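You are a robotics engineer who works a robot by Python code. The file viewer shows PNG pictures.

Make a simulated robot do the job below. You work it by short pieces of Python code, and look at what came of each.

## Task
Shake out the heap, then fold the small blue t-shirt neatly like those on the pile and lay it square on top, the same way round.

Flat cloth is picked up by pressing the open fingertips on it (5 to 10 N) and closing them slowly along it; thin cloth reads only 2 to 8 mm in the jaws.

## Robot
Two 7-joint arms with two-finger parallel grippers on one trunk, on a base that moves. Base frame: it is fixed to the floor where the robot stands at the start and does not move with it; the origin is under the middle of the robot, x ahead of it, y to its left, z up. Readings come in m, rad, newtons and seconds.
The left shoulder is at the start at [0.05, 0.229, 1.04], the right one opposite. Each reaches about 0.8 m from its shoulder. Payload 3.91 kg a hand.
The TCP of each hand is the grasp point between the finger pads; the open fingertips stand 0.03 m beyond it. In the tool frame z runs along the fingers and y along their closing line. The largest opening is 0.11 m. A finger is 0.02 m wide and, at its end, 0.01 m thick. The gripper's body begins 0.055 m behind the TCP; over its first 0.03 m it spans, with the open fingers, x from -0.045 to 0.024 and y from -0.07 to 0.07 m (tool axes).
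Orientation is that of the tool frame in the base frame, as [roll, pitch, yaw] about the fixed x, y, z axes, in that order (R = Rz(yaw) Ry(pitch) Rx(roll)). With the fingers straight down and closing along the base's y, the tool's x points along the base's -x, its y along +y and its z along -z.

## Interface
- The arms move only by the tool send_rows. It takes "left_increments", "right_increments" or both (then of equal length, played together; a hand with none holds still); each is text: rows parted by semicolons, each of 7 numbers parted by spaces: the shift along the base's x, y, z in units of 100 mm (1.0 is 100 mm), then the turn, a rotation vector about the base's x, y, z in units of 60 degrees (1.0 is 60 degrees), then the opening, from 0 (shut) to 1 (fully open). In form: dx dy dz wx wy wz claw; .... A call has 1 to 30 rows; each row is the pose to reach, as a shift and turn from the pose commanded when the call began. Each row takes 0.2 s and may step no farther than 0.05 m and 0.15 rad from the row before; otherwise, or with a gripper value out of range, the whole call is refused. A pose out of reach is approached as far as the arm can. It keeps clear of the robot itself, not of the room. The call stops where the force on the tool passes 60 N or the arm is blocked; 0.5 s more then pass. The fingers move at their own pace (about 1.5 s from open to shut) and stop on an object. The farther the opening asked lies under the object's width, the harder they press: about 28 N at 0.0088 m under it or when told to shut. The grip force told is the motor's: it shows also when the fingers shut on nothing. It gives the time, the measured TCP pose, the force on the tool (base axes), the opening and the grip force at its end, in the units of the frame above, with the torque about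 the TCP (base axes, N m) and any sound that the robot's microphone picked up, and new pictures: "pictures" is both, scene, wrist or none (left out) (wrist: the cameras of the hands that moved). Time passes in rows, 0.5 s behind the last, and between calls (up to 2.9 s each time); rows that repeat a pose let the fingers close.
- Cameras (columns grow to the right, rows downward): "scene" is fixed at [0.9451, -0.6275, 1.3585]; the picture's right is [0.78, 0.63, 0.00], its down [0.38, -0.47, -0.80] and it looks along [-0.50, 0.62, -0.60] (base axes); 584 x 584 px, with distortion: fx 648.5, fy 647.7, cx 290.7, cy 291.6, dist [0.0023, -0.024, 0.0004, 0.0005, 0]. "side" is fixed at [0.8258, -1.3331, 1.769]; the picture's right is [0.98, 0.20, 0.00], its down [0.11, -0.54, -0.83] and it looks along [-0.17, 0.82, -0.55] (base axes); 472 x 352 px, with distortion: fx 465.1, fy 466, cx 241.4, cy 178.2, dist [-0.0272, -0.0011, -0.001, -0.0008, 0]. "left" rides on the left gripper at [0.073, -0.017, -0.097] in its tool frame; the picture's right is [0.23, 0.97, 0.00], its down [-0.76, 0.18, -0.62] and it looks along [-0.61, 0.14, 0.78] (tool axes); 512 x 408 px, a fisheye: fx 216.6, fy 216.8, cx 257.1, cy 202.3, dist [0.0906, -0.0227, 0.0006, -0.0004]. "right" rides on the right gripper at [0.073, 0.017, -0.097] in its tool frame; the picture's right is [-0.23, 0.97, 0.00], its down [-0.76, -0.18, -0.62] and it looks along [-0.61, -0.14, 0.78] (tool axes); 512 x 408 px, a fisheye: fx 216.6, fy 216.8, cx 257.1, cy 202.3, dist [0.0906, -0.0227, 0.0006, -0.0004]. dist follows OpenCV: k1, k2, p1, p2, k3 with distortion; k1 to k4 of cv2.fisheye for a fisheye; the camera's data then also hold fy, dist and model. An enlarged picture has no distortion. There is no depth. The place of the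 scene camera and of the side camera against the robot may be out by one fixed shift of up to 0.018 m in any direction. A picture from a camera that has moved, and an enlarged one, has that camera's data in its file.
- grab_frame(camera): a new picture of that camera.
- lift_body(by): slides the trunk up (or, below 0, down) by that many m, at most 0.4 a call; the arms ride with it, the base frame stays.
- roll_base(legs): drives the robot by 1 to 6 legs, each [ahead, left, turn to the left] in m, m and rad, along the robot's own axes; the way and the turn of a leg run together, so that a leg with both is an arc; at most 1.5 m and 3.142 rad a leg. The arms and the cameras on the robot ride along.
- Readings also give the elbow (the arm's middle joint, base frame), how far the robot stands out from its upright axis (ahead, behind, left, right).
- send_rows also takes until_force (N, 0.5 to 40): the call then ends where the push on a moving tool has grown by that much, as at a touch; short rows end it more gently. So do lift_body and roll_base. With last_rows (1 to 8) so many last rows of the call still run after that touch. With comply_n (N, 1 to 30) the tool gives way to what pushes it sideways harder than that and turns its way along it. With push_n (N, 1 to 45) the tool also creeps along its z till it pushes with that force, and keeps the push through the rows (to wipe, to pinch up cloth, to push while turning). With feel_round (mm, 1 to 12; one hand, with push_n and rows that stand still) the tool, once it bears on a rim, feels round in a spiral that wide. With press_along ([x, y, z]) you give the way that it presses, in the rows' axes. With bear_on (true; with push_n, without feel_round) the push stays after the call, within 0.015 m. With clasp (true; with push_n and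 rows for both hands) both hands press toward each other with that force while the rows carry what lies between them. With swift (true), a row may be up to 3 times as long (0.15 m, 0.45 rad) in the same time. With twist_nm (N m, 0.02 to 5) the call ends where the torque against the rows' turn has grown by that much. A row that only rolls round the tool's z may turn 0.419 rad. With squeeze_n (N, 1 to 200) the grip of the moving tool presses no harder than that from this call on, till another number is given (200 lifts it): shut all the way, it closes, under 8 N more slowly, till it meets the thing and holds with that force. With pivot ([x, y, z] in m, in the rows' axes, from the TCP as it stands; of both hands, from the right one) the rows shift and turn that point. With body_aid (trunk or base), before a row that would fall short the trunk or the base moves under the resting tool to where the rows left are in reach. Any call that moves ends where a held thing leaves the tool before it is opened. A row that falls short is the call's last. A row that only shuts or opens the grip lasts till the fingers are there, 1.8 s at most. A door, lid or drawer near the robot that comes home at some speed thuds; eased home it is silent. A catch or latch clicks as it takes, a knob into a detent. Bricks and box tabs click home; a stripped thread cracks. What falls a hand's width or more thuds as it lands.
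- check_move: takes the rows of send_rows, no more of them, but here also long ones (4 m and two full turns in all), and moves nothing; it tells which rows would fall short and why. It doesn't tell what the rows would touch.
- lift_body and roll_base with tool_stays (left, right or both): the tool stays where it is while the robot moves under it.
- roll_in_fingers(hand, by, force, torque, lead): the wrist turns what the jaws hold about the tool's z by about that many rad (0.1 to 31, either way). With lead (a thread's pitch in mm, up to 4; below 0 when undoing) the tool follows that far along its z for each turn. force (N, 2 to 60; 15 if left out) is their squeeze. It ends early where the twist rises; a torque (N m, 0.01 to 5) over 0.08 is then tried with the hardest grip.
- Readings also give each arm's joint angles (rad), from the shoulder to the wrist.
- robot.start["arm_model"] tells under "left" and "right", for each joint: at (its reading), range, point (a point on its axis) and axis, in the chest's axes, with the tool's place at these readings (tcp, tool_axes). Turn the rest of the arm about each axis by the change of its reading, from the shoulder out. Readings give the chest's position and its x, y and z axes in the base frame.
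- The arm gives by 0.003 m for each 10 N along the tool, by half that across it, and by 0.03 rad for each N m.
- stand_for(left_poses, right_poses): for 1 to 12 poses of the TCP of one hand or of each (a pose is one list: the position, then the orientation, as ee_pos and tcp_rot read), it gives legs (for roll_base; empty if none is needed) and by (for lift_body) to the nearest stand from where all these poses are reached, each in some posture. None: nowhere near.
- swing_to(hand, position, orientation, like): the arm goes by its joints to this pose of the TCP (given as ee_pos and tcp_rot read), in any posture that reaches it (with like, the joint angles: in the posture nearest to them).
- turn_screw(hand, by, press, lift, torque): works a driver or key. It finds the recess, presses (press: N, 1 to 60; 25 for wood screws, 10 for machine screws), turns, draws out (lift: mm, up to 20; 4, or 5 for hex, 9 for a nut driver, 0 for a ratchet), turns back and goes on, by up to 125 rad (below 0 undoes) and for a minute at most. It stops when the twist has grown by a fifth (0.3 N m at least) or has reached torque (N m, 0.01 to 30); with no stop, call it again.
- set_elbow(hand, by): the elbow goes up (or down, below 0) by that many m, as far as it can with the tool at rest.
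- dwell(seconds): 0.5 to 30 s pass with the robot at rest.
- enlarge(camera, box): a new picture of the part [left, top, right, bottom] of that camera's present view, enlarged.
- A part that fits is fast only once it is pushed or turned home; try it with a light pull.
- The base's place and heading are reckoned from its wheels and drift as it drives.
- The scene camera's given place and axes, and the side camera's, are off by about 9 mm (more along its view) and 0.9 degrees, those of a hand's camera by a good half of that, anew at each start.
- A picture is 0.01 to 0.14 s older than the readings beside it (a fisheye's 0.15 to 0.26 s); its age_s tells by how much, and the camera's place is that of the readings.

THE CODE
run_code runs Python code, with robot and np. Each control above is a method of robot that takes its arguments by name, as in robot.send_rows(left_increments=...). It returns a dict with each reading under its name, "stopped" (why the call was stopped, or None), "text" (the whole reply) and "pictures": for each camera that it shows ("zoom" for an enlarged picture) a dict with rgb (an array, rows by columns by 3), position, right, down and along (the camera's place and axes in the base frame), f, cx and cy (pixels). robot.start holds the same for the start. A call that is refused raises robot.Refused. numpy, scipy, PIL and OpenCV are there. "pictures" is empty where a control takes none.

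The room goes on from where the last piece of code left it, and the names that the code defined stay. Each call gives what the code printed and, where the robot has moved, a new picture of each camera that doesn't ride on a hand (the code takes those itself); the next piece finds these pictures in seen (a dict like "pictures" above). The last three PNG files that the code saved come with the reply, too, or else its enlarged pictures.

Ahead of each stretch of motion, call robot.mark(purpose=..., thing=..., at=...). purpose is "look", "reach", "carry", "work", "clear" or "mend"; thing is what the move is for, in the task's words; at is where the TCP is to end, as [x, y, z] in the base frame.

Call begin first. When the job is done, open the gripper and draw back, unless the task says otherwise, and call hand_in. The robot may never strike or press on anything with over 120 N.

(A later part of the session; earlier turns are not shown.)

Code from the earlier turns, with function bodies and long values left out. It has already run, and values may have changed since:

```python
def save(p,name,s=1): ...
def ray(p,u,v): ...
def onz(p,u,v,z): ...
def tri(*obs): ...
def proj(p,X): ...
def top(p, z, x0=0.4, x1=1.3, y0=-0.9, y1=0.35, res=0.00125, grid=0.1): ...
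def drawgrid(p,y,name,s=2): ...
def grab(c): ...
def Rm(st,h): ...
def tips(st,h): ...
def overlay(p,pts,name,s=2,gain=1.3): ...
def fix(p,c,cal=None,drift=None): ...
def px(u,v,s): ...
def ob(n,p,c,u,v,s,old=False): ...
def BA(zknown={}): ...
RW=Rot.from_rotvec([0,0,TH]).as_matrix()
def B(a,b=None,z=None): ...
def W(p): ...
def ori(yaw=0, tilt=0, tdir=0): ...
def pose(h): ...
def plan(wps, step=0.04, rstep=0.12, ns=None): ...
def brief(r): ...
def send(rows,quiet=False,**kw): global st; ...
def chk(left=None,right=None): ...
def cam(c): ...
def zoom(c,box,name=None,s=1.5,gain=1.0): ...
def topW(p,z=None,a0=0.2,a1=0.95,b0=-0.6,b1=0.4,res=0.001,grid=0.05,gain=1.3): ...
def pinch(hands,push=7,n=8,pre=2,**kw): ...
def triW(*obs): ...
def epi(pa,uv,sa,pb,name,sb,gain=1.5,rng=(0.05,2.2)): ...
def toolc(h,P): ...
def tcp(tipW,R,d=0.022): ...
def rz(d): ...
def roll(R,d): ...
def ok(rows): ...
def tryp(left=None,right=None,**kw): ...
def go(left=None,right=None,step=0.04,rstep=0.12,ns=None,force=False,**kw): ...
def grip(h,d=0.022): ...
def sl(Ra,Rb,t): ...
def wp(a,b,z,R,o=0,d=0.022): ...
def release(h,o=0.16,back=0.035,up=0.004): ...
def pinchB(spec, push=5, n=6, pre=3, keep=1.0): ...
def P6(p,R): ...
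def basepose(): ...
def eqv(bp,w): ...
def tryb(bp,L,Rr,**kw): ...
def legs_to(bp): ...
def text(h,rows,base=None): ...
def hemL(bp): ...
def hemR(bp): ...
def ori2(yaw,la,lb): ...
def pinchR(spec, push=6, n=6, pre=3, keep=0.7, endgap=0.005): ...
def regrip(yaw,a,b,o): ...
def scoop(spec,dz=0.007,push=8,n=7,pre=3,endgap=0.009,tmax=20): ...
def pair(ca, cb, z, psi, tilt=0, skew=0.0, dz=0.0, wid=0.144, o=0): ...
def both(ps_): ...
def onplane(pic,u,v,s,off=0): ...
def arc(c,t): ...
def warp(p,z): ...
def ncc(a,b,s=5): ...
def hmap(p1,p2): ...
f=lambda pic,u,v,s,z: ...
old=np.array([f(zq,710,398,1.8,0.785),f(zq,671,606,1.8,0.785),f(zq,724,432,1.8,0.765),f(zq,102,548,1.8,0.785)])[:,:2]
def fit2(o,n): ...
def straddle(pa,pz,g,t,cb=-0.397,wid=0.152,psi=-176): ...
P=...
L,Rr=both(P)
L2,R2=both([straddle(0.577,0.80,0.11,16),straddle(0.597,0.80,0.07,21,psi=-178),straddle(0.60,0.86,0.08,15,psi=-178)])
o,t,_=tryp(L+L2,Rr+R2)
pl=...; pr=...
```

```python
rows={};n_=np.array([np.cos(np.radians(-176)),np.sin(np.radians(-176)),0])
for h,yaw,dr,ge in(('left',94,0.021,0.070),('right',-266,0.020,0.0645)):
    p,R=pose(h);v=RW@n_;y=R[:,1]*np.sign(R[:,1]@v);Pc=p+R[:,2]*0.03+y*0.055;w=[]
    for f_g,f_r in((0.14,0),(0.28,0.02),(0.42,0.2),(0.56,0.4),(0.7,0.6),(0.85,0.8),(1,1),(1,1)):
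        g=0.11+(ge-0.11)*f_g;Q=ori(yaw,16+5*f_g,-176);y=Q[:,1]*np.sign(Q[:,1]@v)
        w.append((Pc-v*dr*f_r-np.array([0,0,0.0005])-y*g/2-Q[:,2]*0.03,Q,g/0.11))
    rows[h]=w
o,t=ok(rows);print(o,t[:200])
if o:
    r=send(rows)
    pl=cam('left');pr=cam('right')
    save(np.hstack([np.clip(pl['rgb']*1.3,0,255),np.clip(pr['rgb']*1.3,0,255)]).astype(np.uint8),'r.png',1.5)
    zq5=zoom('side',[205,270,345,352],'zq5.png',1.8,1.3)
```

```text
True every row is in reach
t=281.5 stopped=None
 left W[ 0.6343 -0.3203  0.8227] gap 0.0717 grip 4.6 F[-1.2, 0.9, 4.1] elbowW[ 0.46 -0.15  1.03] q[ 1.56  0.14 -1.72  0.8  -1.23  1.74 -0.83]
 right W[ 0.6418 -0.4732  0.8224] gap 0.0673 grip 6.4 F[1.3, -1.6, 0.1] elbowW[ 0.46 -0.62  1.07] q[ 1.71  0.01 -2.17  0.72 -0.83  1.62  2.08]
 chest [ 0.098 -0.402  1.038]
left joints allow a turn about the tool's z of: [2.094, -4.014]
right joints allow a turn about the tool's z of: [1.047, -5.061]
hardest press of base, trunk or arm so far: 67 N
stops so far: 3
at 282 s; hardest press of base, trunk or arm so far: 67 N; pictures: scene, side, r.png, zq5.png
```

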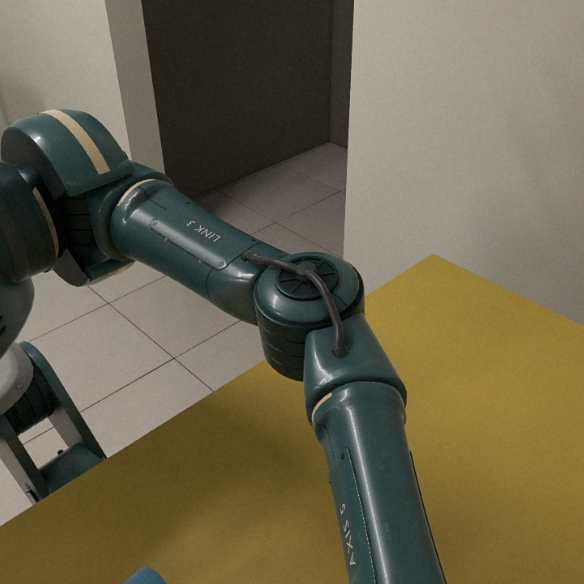

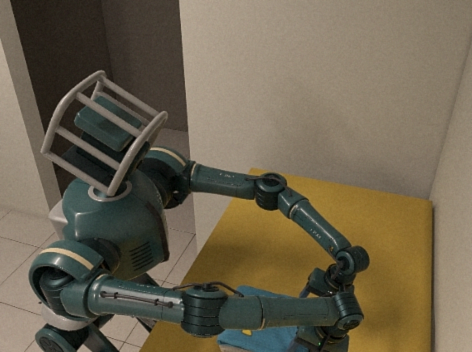

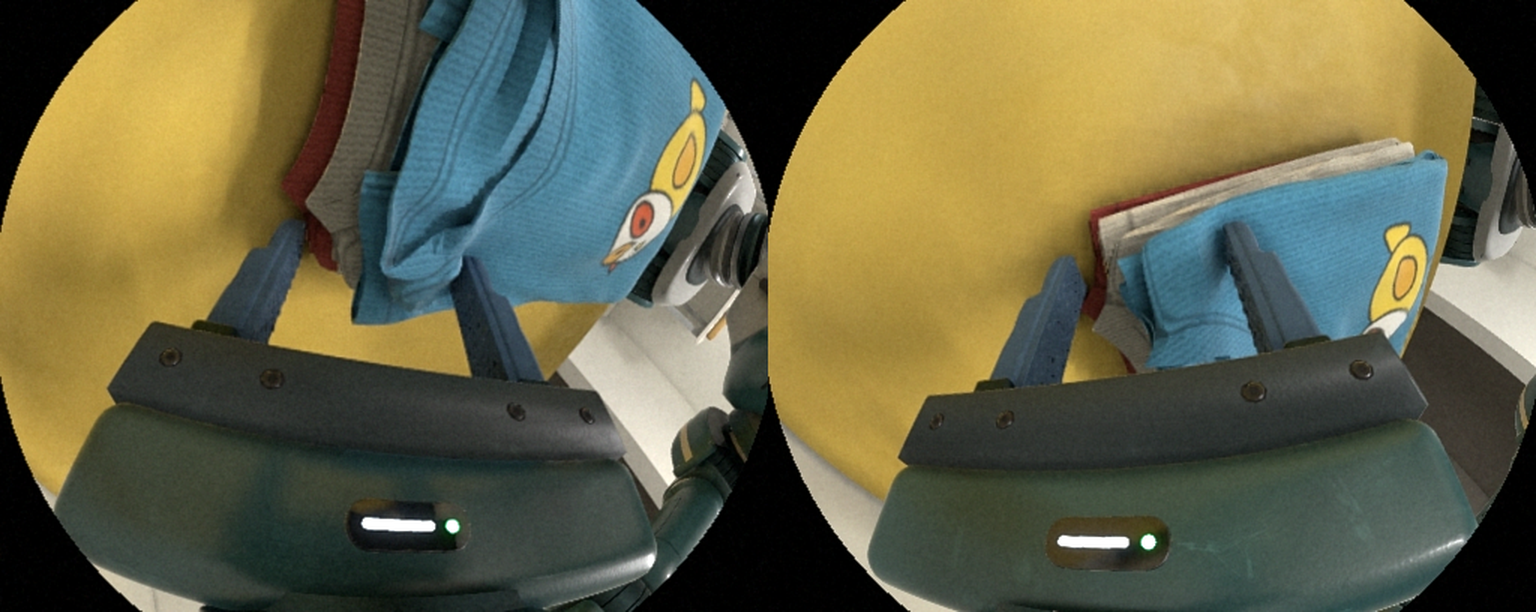

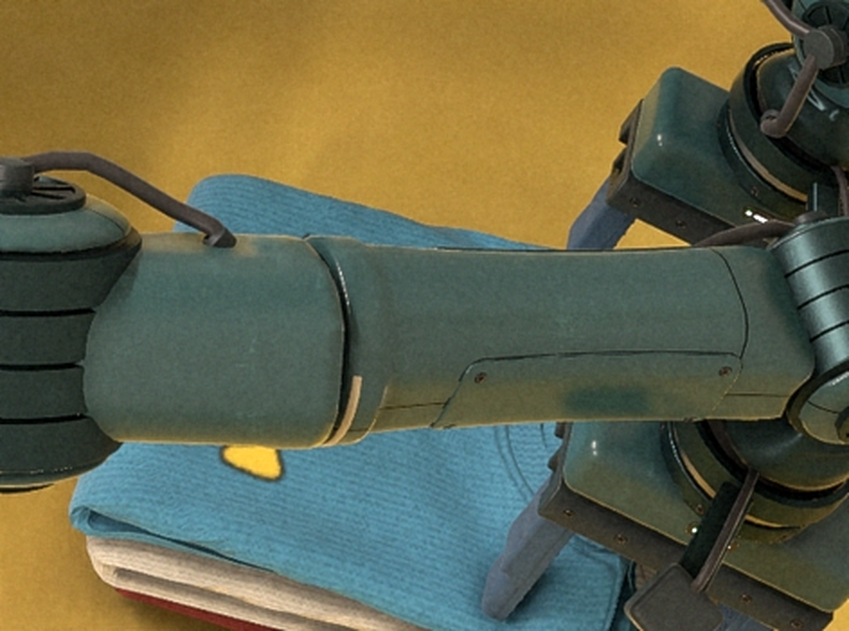

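```python
robot.mark(purpose='clear',thing='small blue t-shirt',at=list(B(0.60,-0.48,0.93)))
P=[straddle(0.598,0.818,0.078,21),straddle(0.598,0.862,0.085,17),pair(0.60,-0.397,0.90,-178,4,0,wid=0.16,o=1.0)]
L,Rr=both(P)
r=go(left=L,right=Rr,ns=[2,2,3])
pl=cam('left');pr=cam('right')
zl=zoom('left',[170,0,440,190],'zl.png',1.8,1.3)
zr=zoom('right',[190,70,420,260],'zr.png',1.8,1.3)
save(np.hstack([topW(pl,z=0.815,a0=0.37,a1=0.71,b0=-0.54,b1=-0.26,res=0.0006),topW(pr,z=0.815,a0=0.37,a1=0.71,b0=-0.54,b1=-0.26,res=0.0006)]),'t.png',1.3)
```

```text
t=284.3 stopped=None
 left W[ 0.6003 -0.3168  0.9283] gap 0.1095 grip 0.3 F[0.6, -0.1, 0.1] elbowW[ 0.43 -0.07  1.1 ] q[ 1.8   0.39 -1.66  1.41 -1.32  1.63 -0.52]
 right W[ 0.6055 -0.4765  0.9299] gap 0.1100 grip 0.1 F[0.3, 0.6, 1.0] elbowW[ 0.42 -0.69  1.18] q[ 2.1   0.26 -2.14  1.36 -0.92  1.36  2.41]
 chest [ 0.098 -0.402  1.038]
left joints allow a turn about the tool's z of: [2.443, -3.84]
right joints allow a turn about the tool's z of: [0.873, -5.411]
hardest press of base, trunk or arm so far: 67 N
stops so far: 3
at 284 s; hardest press of base, trunk or arm so far: 67 N; pictures: scene, side, zl.png, zr.png, t.png
```

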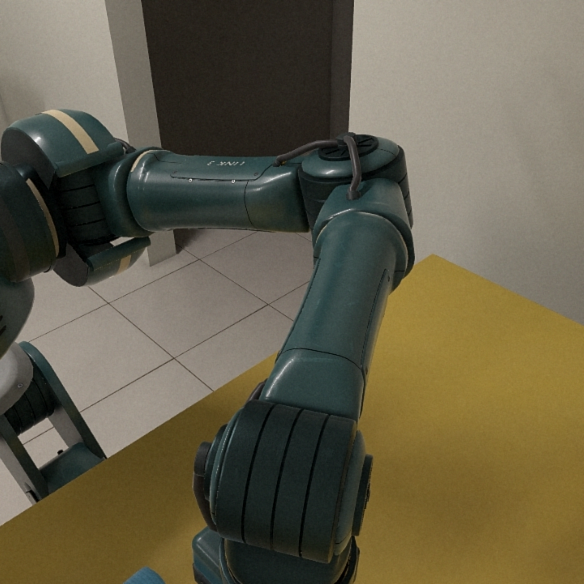

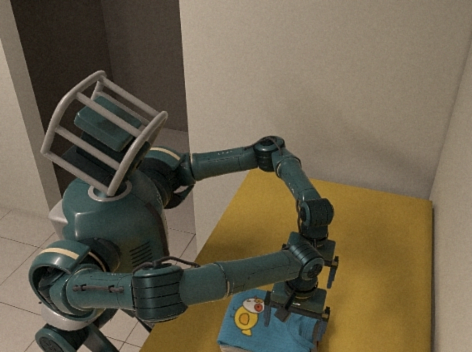

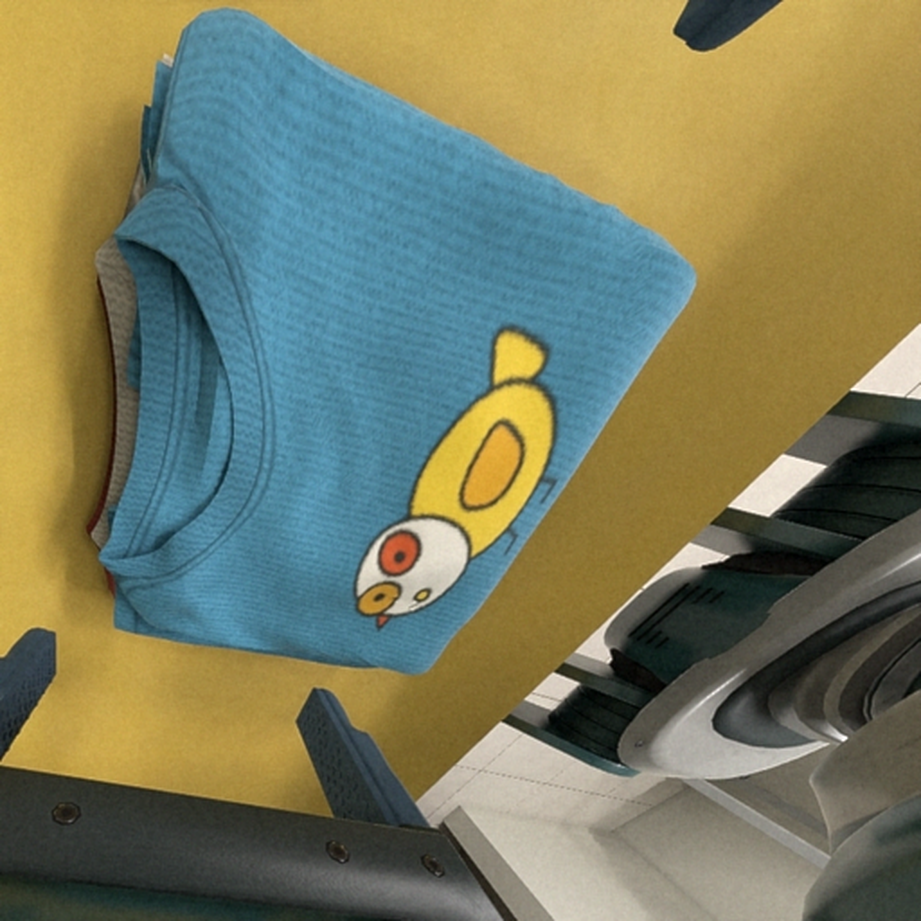

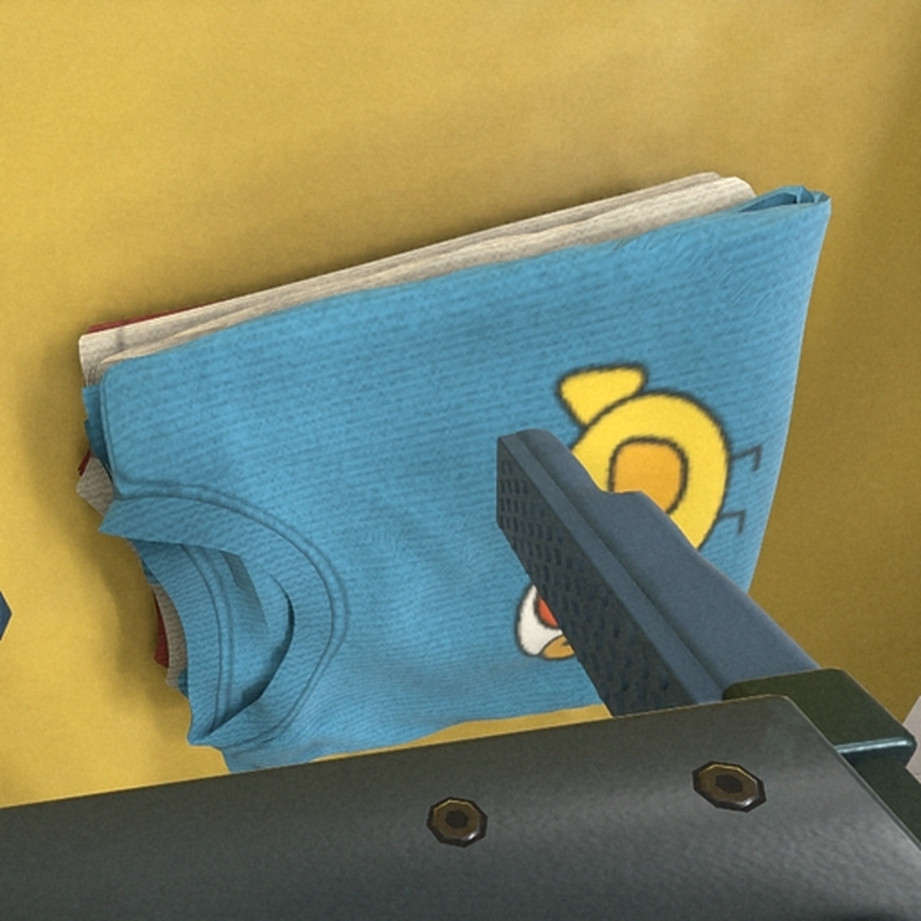

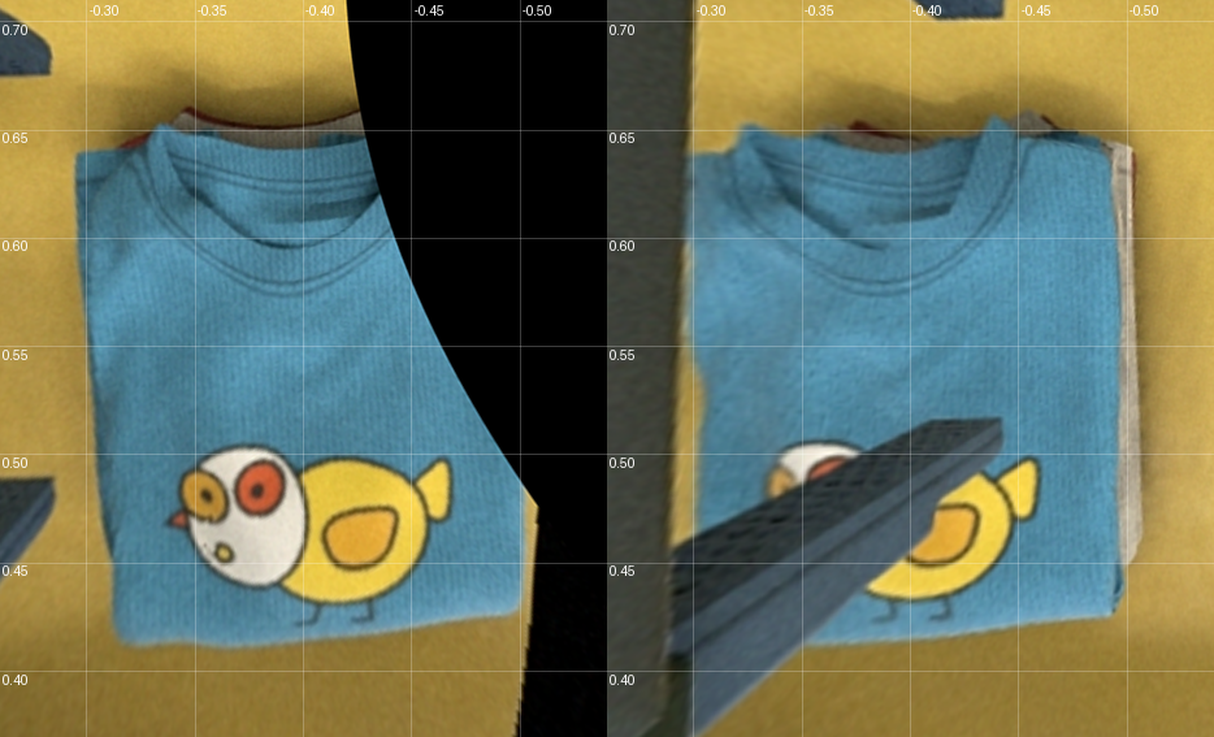

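```python
for n_,o in dict(tipL=((101,556),(190,742)),tipR=((116,235),(99,530)),shR=((190,22),(104,378)),hemR=((157,64),(83,387)),cornR=((696,277),(829,202)),creamR=((96,256),(77,492)),tail=((500,329),(560,377)),tail2=((548,352),(645,372)),leg1=((549,498),(756,468)),leg2=((507,553),(739,533))).items():
    print(n_,triW((zl,*o[0],1.8),(zr,*o[1],1.8)))
zq6=zoom('side',[205,270,345,352],'zq6.png',1.8,1.3)
As=np.arange(0.67,0.40,-0.001);Bs=np.arange(-0.28,-0.52,-0.001);X,Y=np.meshgrid(As,Bs,indexing='ij')
H,Cf=hmap(zl,zr)
print('   b:',' '.join('%4d'%(b*1000) for b in Bs[20:221:20]))
for i in range(20,250,20): print('%.3f'%As[i],' '.join('%4d'%(H[i,j]*1000) if Cf[i,j]>0.5 else '   .' for j in range(20,221,20)))
```

```text
tipL (array([ 0.6491, -0.3387,  0.8294]), [0.0008, 0.0008])
tipR (array([ 0.6555, -0.4424,  0.8234]), [0.0006, 0.0006])
shR (array([ 0.6399, -0.4884,  0.8149]), [0.0011, 0.0011])
hemR (array([ 0.6494, -0.484 ,  0.804 ]), [0.001, 0.001])
cornR (array([ 0.4365, -0.495 ,  0.8247]), [0.002, 0.002])
creamR (array([ 0.6675, -0.4431,  0.7911]), [0.0009, 0.0009])
tail (array([ 0.5032, -0.4624,  0.8251]), [0.0007, 0.0007])
tail2 (array([ 0.4812, -0.4611,  0.8307]), [0.0013, 0.0013])
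leg1 (array([ 0.4396, -0.4217,  0.8342]), [0.0001, 0.0001])
leg2 (array([ 0.4382, -0.3963,  0.8333]), [0.0001, 0.0001])
   b: -300 -320 -340 -360 -380 -400 -420 -440 -460 -480 -500
0.650  805    .    .    .    .    .    .    .    .    .    .
0.630    .    .  825  827  841  805    .  834    .    .  807
0.610  824    .  833  830  824  815    .    .    .    .    .
0.590  825  826    .  829  829  819  821    .    .    .  822
0.570  827  828    .    .    .  820    .    .  820    .  829
0.550  830    .    .    .    .    .    .    .    .    .  836
0.530  813    .    .    .    .    .    .    .    .    .  843
0.510    .  840    .  833  833    .    .    .  827    .  844
0.490    .    .  828    .    .    .    .  831  828    .    .
0.470    .    .    .    .    .    .    .  830  829    .    .
0.450    .    .    .    .    .    .  830  831    .    .    .
0.430    .    .    .    .  826    .    .  821  818  813    .
at 284 s; hardest press of base, trunk or arm so far: 67 N; pictures: zq6.png
```

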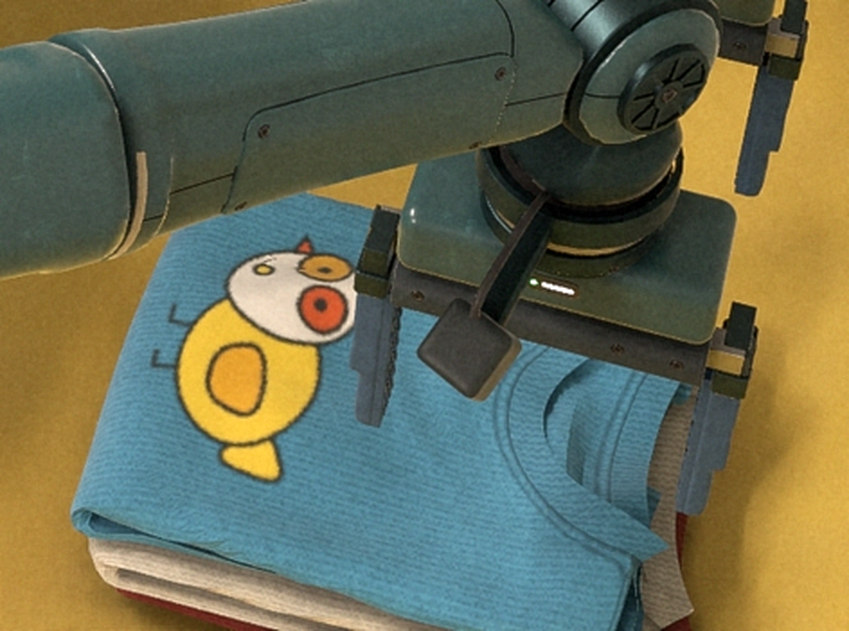

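```python
robot.mark(purpose='clear',thing='small blue t-shirt',at=list(B(0.43,-0.60,1.02)))
L=[(B(0.54,-0.28,0.985),ori(95),1.0),(B(0.43,-0.21,1.02),ori(100),1.0)]
Rr=[(B(0.54,-0.52,0.985),ori(-260),1.0),(B(0.43,-0.60,1.02),ori(-245),1.0)]
r=go(left=L,right=Rr,step=0.035)
pl=cam('left');pr=cam('right')
zq7=zoom('side',[205,270,345,352],'zq7.png',1.8,1.3)
save(np.hstack([topW(pl,z=0.81,a0=0.37,a1=0.71,b0=-0.54,b1=-0.26,res=0.0006),topW(pr,z=0.81,a0=0.37,a1=0.71,b0=-0.54,b1=-0.26,res=0.0006)]),'t.png',1.3)
save(np.hstack([np.clip(pl['rgb']*1.3,0,255),np.clip(pr['rgb']*1.3,0,255)]).astype(np.uint8),'r.png',1.5)
```

```text
t=286.5 stopped=None
 left W[ 0.4298 -0.2106  1.0201] gap 0.1095 grip 0.0 F[-0.1, -0.2, 0.0] elbowW[0.33 0.06 1.14] q[ 2.07  0.92 -1.51  2.12 -1.06  1.78 -0.13]
 right W[ 0.4295 -0.5995  1.0196] gap 0.1100 grip 0.1 F[0.0, 0.3, 0.7] elbowW[ 0.28 -0.86  1.21] q[ 2.55  0.88 -2.08  2.13 -0.92  1.54  2.22]
 chest [ 0.098 -0.402  1.038]
left joints allow a turn about the tool's z of: [2.967, -3.491]
right joints allow a turn about the tool's z of: [1.047, -5.411]
hardest press of base, trunk or arm so far: 67 N
stops so far: 3
at 287 s; hardest press of base, trunk or arm so far: 67 N; pictures: scene, side, zq7.png, t.png, r.png
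```

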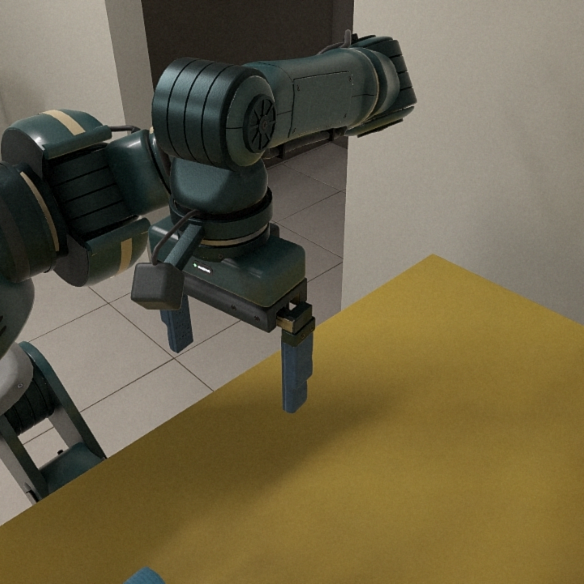

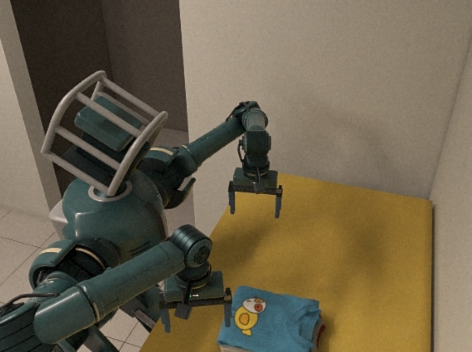

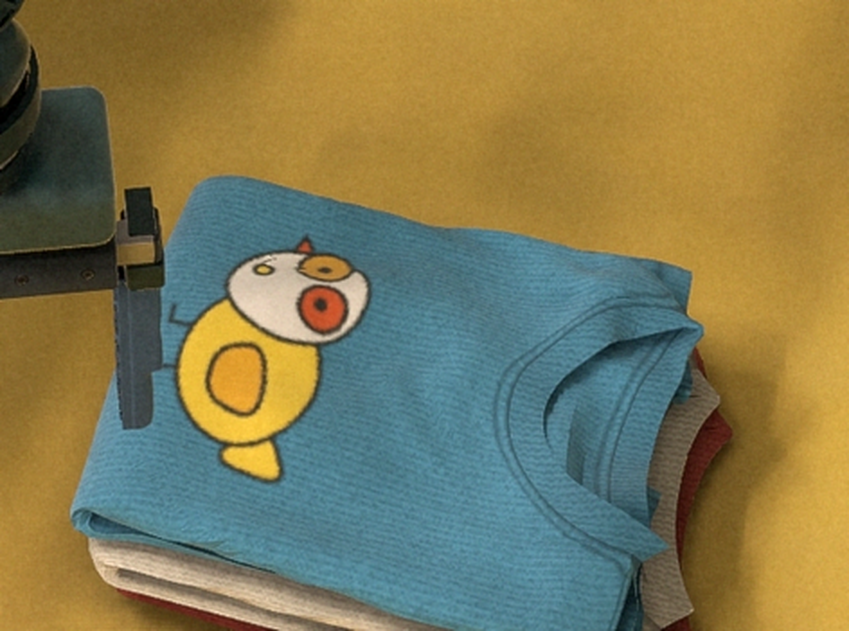

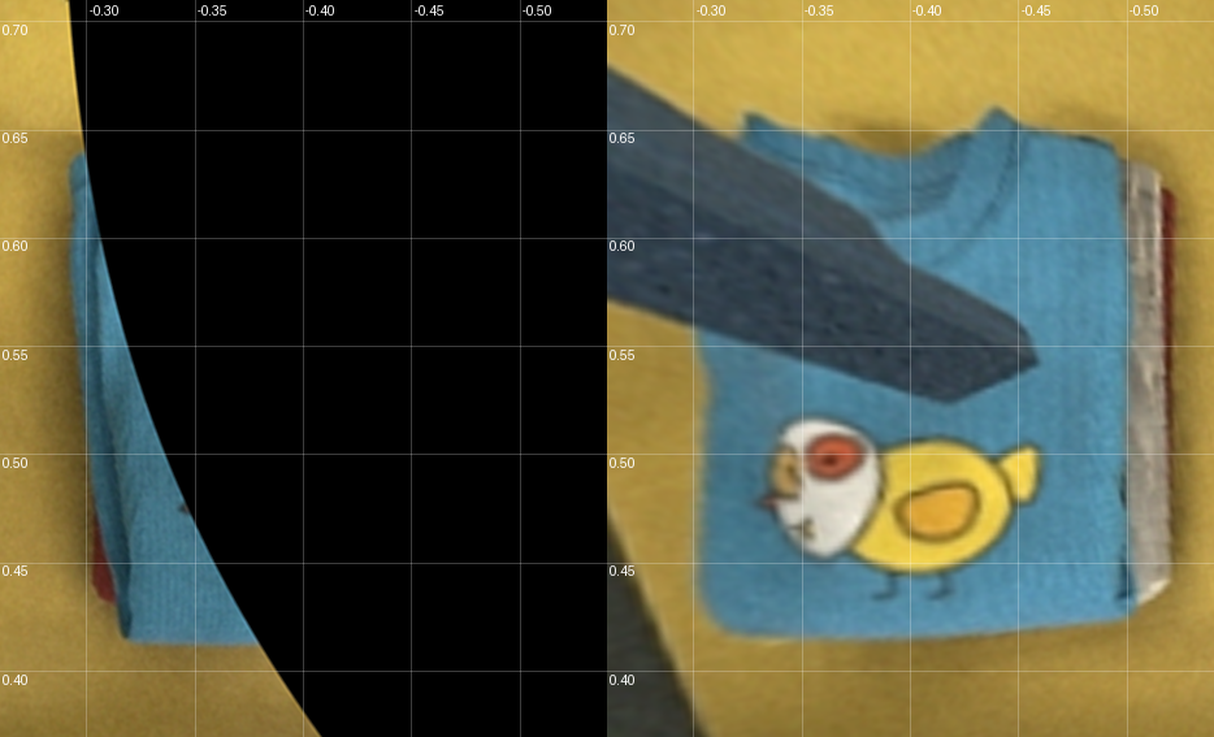

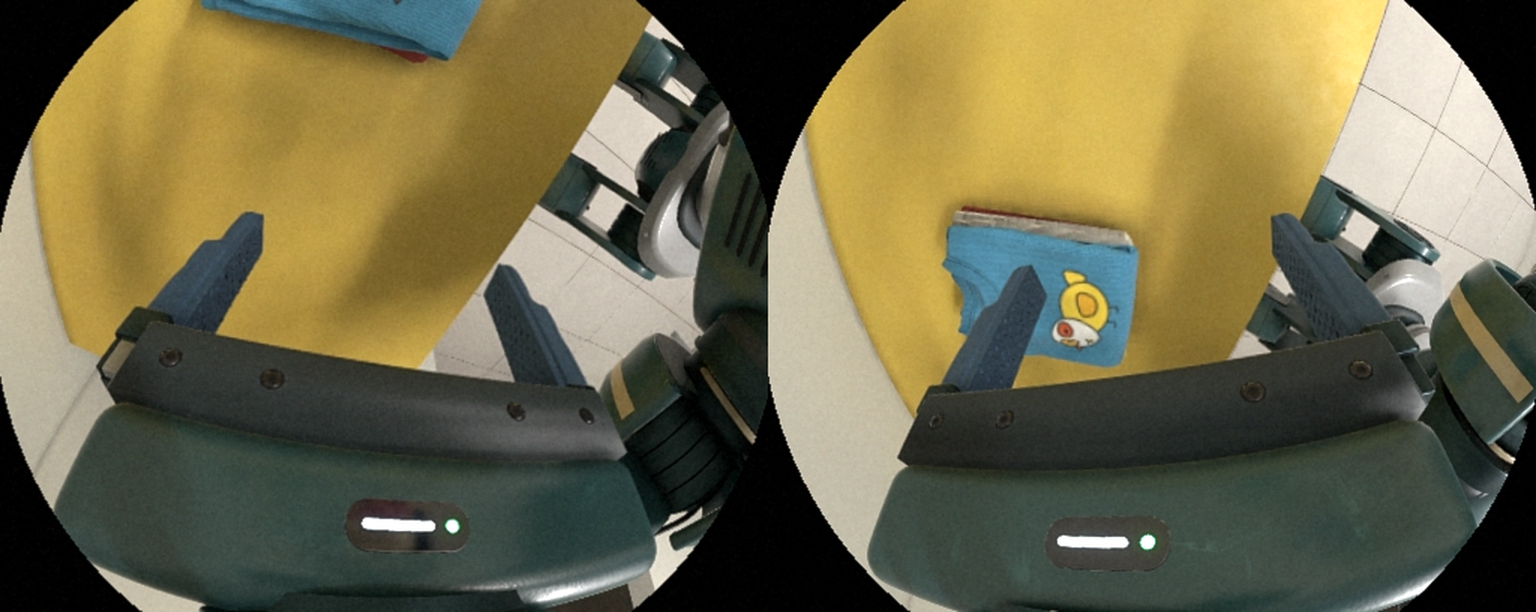

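```python
new=np.array([f(zq7,720,401,1.8,0.785),f(zq7,694,612,1.8,0.785),f(zq7,733,434,1.8,0.765),f(zq7,114,574,1.8,0.785)])[:,:2]
an,T=fit2(old,new);print('pile turn',round(an,1),'shift',(T([0.535,-0.401])-[0.535,-0.401]).round(4))
print('pile near L',T([0.414,-0.311]).round(3),'near R',T([0.417,-0.498]).round(3),'tips',new[:2])
print('blue corner R',triW((pr,1138-768,250,1.5),(zq7,74,522,1.8)),'corner L',triW((pl,446,58,1.5),(zq7,205,180,1.8)))
```

```text
pile turn 2.4 shift [ 0.0065 -0.0052]
pile near L [ 0.417 -0.321] near R [ 0.428 -0.508] tips [[ 0.6605 -0.3393]
 [ 0.6691 -0.4452]]
blue corner R (array([ 0.4243, -0.4965,  0.8027]), [0.0002, 0.0002]) corner L (array([ 0.4188, -0.3173,  0.816 ]), [0.0004, 0.0004])
at 287 s; hardest press of base, trunk or arm so far: 67 N; pictures: none, as the robot has not moved
```

Request:
hand_in()

```text
Handed in.
```

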